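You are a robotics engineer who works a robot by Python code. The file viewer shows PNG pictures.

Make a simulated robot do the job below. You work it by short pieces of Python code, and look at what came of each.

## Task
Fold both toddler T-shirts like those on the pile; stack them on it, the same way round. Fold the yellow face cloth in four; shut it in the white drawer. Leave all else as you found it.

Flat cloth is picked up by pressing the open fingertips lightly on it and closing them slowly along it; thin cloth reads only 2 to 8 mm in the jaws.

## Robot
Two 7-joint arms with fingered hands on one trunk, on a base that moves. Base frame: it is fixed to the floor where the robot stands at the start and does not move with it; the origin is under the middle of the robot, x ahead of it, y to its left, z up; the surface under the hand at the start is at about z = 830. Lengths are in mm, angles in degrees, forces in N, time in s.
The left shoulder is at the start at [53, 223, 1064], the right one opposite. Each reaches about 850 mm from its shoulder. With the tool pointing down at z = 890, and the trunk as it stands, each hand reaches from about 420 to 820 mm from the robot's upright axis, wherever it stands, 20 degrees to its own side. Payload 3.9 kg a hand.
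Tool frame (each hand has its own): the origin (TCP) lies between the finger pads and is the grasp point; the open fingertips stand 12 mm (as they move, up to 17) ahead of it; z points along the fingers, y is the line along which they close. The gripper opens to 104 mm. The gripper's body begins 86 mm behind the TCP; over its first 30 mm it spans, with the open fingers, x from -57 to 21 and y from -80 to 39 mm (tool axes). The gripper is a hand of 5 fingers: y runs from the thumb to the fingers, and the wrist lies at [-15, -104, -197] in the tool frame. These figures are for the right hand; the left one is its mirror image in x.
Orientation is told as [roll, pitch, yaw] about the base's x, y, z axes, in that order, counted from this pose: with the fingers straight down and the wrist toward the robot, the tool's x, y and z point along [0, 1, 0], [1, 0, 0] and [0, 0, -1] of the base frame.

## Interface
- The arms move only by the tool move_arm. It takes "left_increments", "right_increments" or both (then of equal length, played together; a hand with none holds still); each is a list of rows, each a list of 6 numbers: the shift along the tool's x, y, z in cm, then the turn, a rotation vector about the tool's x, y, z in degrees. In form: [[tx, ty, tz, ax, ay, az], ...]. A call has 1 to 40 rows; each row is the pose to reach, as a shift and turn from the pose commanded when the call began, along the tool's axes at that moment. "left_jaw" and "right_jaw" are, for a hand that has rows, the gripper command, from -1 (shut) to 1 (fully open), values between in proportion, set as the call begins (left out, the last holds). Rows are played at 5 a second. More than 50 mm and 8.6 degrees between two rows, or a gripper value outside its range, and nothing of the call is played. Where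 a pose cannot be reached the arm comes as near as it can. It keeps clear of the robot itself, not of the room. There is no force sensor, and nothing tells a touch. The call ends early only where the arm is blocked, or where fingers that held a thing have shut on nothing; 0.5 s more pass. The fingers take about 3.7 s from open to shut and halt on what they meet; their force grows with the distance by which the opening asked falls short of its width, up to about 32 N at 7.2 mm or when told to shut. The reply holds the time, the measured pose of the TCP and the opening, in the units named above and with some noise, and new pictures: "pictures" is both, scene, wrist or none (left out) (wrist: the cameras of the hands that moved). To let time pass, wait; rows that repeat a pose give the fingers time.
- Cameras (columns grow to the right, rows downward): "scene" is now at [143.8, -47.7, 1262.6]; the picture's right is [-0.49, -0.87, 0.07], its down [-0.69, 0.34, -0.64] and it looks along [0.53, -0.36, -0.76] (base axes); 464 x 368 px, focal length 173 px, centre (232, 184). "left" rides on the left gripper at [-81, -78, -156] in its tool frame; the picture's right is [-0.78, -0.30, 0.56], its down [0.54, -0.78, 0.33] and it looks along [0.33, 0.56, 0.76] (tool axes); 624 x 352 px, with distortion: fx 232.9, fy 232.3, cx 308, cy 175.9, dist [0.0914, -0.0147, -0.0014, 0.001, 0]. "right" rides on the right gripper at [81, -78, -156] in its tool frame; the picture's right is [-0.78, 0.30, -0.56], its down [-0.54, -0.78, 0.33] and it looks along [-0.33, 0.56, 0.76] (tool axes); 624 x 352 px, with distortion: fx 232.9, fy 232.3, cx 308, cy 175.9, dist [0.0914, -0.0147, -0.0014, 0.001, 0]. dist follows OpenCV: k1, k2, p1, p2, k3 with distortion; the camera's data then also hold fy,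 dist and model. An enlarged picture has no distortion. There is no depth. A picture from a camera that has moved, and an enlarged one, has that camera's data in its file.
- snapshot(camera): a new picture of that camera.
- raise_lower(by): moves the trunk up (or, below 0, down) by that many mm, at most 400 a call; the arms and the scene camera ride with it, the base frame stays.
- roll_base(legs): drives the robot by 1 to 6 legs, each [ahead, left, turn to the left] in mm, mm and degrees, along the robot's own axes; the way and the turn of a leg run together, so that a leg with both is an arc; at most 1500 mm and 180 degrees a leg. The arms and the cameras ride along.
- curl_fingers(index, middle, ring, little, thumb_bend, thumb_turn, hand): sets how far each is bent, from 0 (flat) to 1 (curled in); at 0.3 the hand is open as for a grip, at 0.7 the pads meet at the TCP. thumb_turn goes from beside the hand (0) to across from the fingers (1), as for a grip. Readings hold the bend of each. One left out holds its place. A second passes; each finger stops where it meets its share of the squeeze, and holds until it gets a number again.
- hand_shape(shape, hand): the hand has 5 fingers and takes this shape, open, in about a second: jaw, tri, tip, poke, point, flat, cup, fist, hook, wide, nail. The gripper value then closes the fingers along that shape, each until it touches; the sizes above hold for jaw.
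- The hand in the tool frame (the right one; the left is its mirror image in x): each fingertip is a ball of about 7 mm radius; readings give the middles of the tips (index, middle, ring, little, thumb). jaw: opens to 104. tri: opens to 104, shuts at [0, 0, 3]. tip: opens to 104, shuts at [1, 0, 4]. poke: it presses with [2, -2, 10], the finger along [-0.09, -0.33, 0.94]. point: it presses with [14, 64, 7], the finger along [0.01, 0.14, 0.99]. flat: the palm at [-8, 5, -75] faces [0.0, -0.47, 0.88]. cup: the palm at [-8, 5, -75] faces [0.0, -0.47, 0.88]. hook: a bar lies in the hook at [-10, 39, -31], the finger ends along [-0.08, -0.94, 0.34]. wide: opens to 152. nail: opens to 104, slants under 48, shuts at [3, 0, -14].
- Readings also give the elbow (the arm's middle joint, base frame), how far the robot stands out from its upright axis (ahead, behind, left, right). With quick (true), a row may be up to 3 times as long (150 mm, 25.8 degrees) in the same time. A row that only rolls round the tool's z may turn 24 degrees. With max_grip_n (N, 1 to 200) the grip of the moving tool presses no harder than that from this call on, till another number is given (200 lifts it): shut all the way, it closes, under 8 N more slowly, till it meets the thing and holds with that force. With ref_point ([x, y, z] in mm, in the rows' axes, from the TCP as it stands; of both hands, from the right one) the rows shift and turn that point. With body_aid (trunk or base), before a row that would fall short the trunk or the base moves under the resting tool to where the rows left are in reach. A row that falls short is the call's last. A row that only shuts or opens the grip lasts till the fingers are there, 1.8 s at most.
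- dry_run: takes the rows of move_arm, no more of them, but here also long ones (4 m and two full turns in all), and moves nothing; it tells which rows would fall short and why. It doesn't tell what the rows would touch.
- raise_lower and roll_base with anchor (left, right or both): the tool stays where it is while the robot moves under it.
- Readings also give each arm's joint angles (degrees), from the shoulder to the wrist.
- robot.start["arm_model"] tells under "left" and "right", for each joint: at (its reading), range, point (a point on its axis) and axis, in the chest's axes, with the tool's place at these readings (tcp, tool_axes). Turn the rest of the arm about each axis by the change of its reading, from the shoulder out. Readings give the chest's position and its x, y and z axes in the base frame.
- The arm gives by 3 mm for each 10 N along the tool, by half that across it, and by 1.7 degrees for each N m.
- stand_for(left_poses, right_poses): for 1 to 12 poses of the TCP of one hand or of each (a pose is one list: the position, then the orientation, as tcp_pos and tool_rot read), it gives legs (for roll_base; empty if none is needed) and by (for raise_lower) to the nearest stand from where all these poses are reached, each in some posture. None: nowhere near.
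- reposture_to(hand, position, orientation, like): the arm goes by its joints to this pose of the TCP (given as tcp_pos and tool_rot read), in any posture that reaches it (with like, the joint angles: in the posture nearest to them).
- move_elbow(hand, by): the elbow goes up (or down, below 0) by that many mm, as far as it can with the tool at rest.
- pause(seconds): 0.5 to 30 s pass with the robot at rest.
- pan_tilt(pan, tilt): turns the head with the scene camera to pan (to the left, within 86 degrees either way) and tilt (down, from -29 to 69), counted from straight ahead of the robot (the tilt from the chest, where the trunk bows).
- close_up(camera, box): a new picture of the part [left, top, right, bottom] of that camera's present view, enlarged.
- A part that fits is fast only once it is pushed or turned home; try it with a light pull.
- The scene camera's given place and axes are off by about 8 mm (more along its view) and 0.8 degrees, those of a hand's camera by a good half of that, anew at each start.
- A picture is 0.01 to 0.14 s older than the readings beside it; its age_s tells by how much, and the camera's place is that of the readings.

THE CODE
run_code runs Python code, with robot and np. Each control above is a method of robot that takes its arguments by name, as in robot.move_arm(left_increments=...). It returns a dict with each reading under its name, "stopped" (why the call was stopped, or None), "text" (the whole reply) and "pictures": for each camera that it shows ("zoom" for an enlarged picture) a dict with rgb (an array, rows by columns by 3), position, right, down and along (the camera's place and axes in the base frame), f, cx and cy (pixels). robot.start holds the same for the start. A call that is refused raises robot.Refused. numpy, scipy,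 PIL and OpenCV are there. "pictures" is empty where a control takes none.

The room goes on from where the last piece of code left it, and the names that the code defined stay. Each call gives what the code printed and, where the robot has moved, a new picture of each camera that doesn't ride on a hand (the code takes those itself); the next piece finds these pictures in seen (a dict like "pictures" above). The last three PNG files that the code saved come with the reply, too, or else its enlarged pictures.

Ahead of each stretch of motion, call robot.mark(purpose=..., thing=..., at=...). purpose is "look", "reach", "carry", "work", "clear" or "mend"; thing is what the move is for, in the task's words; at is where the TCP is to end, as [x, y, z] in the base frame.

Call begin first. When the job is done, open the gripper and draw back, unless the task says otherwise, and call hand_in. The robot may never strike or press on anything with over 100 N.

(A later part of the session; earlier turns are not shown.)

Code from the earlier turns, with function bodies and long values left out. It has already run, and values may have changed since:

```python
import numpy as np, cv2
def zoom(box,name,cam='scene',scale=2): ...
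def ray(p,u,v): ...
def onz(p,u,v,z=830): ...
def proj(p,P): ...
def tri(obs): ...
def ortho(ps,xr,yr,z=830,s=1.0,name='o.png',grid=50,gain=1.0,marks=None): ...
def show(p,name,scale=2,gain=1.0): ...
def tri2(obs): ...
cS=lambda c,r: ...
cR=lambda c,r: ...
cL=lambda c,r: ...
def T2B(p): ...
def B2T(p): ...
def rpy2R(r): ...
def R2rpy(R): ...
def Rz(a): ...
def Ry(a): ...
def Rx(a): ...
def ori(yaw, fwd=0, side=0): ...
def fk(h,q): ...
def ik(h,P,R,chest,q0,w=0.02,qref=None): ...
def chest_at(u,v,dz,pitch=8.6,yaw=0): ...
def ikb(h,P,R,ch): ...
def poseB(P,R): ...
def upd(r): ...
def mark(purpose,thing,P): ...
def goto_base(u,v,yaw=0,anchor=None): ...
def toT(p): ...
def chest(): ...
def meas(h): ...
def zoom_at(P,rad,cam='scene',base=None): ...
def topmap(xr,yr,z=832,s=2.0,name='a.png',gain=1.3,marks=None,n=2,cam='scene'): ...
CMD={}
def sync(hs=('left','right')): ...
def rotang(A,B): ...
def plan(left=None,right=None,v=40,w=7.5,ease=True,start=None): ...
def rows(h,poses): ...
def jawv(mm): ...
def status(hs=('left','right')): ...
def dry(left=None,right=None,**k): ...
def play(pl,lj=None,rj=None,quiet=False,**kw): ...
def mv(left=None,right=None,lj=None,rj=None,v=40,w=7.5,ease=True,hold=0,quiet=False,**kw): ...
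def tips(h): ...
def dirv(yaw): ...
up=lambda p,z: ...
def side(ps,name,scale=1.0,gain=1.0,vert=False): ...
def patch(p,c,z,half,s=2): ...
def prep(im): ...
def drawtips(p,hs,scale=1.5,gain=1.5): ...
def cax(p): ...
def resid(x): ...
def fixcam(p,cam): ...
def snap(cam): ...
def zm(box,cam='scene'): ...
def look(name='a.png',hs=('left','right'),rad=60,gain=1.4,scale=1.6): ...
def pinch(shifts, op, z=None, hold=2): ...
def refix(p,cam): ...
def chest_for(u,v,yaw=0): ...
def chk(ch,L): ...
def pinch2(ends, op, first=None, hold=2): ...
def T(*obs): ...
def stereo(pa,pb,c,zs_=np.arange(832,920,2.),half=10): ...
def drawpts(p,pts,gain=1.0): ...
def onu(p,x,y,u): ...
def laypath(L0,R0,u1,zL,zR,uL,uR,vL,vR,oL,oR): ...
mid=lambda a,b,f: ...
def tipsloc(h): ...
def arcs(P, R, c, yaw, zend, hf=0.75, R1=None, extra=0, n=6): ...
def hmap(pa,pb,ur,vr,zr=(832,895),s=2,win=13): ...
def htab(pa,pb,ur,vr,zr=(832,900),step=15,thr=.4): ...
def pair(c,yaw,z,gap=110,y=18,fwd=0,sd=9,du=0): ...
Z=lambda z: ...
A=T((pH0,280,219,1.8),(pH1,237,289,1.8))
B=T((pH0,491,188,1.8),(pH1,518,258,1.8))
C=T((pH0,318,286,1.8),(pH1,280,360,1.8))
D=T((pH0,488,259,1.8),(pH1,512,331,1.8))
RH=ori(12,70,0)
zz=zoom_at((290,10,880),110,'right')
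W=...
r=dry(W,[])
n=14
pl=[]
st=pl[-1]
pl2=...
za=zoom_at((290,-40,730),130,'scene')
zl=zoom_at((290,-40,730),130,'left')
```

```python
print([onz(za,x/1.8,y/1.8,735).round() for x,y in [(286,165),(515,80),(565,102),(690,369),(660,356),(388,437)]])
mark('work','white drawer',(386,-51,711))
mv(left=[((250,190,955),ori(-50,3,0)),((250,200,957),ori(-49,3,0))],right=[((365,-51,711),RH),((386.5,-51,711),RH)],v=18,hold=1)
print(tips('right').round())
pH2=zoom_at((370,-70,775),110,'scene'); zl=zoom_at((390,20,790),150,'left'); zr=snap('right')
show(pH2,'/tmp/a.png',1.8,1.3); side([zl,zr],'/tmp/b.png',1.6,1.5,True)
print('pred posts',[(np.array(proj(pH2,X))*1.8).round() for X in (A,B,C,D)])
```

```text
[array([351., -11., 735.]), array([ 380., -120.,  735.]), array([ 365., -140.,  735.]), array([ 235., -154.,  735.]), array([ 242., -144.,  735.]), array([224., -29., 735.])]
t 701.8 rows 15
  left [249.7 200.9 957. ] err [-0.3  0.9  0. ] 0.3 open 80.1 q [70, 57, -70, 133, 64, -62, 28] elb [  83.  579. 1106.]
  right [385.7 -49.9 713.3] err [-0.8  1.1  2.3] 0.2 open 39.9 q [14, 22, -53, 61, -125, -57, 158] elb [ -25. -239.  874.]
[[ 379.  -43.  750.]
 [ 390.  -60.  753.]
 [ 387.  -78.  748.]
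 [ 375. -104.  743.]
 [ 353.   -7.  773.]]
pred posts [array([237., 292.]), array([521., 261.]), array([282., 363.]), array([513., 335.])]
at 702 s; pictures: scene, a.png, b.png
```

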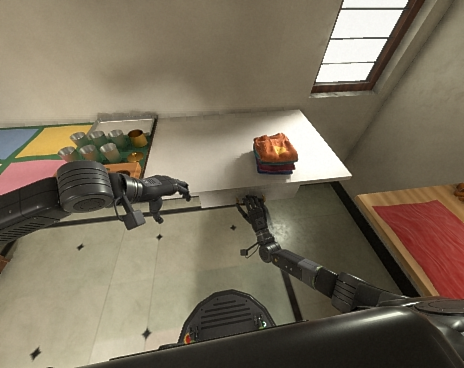

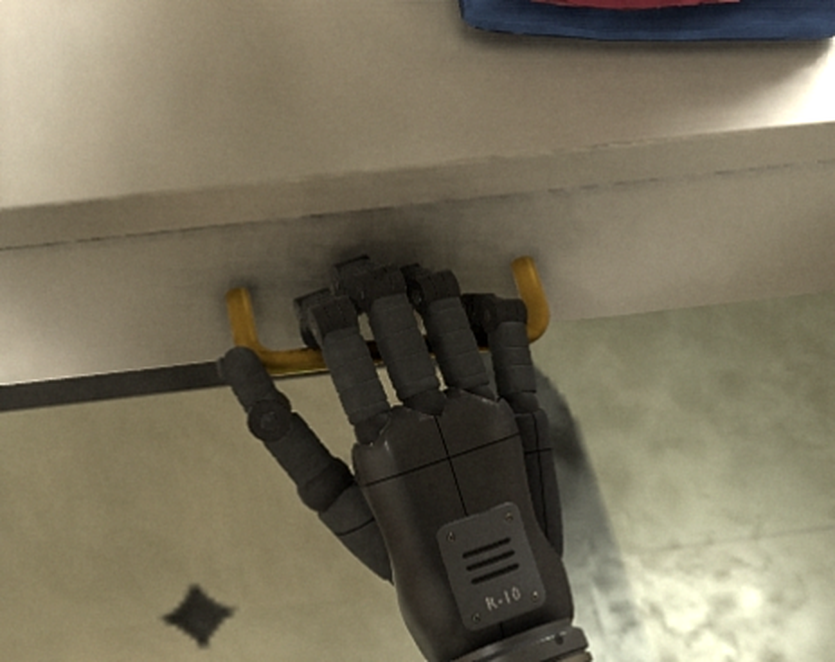

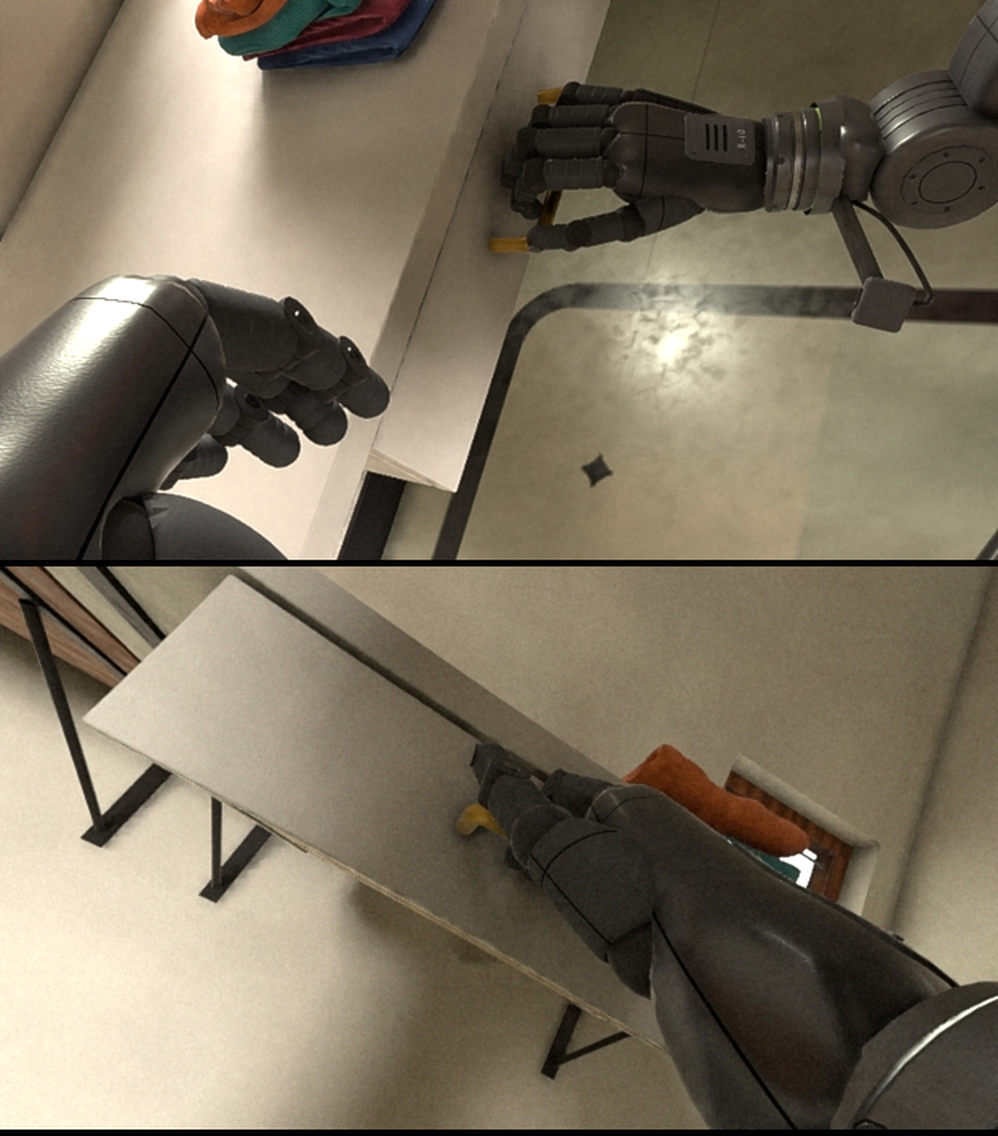

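```python
W=[((384.5,-51,730),RH),((381,-52,746),RH),((355,-62,775),ori(12,66,0)),((260,-170,900),ori(25,35,0))]
r=dry([],W); assert 'every row' in r['text']
mark('clear','white drawer',W[-1][0])
L0=CMD['left']
mv(left=[L0]*3+[((240,210,957),ori(-45,3,0))],right=W,lj=104,v=28)
r=upd(robot.hand_shape(shape='jaw',hand='right')); status()
pH3=zoom_at((370,-70,775),110,'scene'); zs=zoom_at((545,-208,890),170,'scene'); zr=zoom_at((520,-208,890),170,'right'); zl=zoom_at((545,-208,890),170,'left')
show(pH3,'/tmp/a.png',1.8,1.3); show(zs,'/tmp/b.png',2,1.2); side([zl,zr],'/tmp/c.png',1.6,1.3,True)
print('pred posts',[(np.array(proj(pH3,X))*1.8).round() for X in (A,B,C,D)])
```

```text
dry 8 every row is in reach
right fingertips at the last pose, as now bent (base frame): [[212.0, -230.0, 933.0], [222.0, -246.0, 931.0], [216.0, -265.0, 931.0], [202.0, -290.0, 936.0], [205.0, -189.0, 962.0]]
t 704.5 rows 11
  left [239.2 209.8 956.9] err [-0.8 -0.2 -0.1] 0.3 open 96.0 q [69, 59, -70, 137, 61, -64, 34] elb [  73.  586. 1107.]
  right [ 259.  -169.   900.7] err [-1.   1.   0.7] 0.1 open 39.9 q [-29, 90, -12, 133, -52, -27, 121] elb [ -87. -458. 1162.]
  left [239.  209.6 957.2] err [-1.  -0.4  0.2] 0.3 open 96.0 q [69, 59, -70, 137, 61, -64, 34] elb [  73.  585. 1107.]
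  right [ 258.5 -169.4  900.5] err [-1.5  0.6  0.5] 0.1 open 97.5 q [-29, 90, -12, 133, -52, -27, 121] elb [ -87. -458. 1162.]
pred posts [array([235., 290.]), array([519., 259.]), array([280., 361.]), array([511., 333.])]
at 706 s; pictures: scene, a.png, b.png, c.png
```

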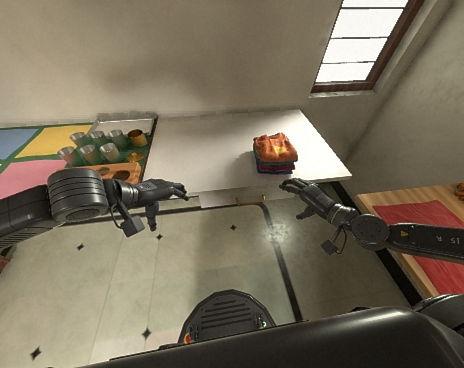

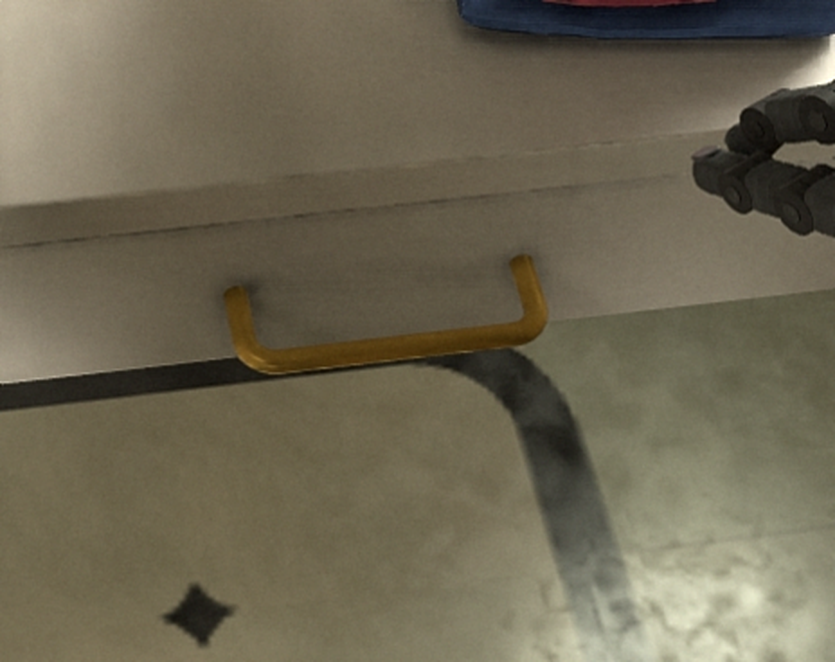

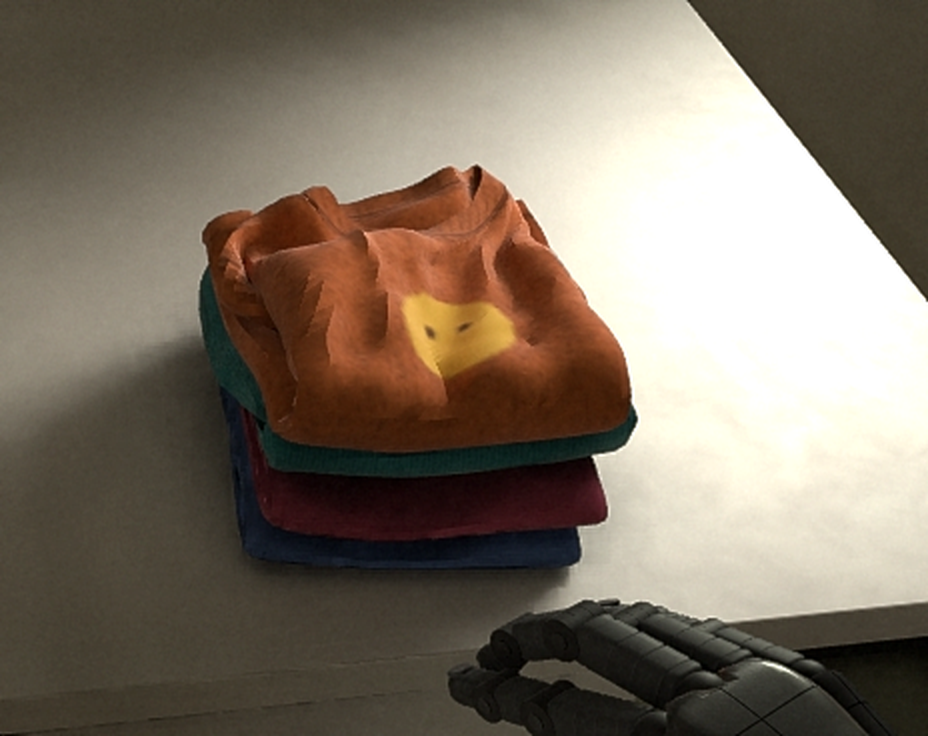

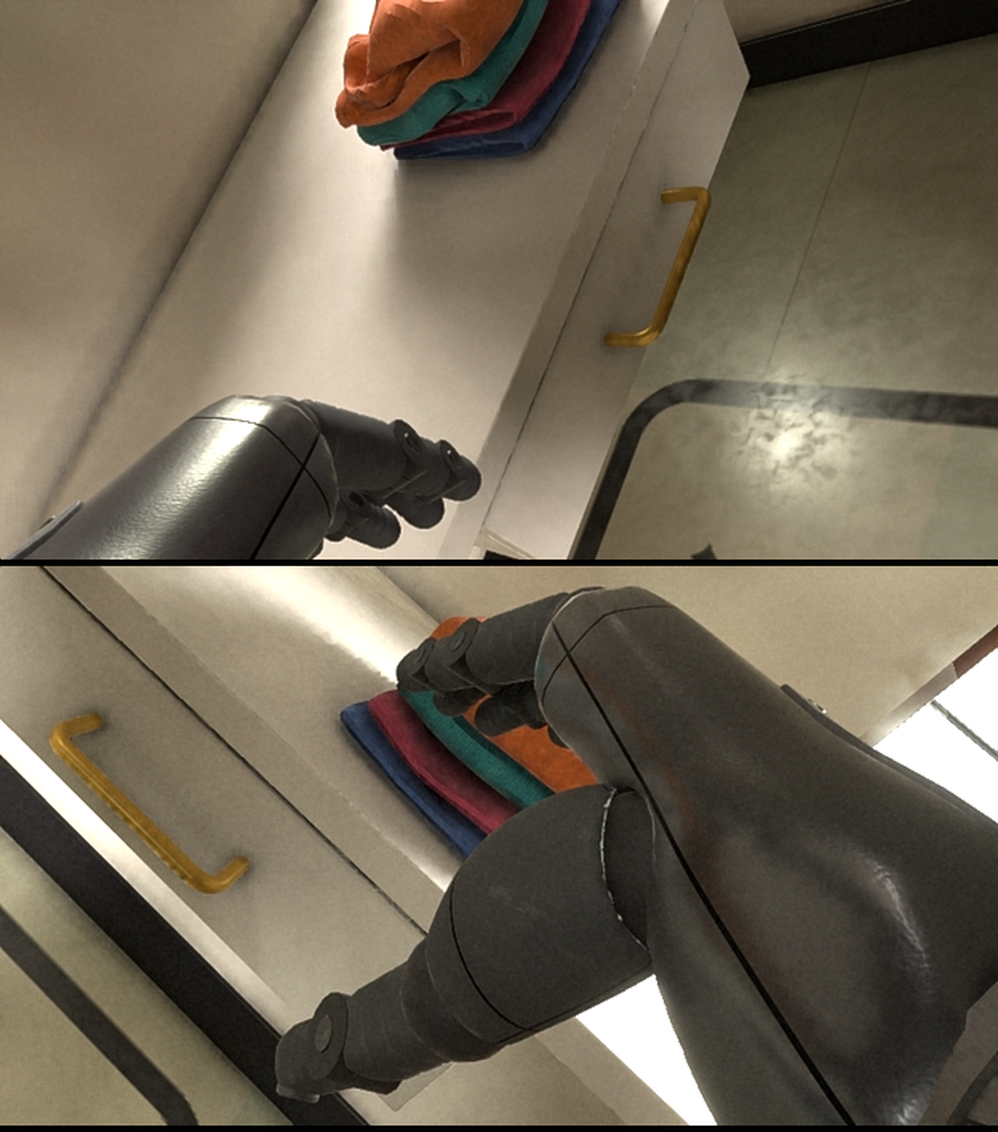

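Request:
hand_in()

```text
Handed in.
```

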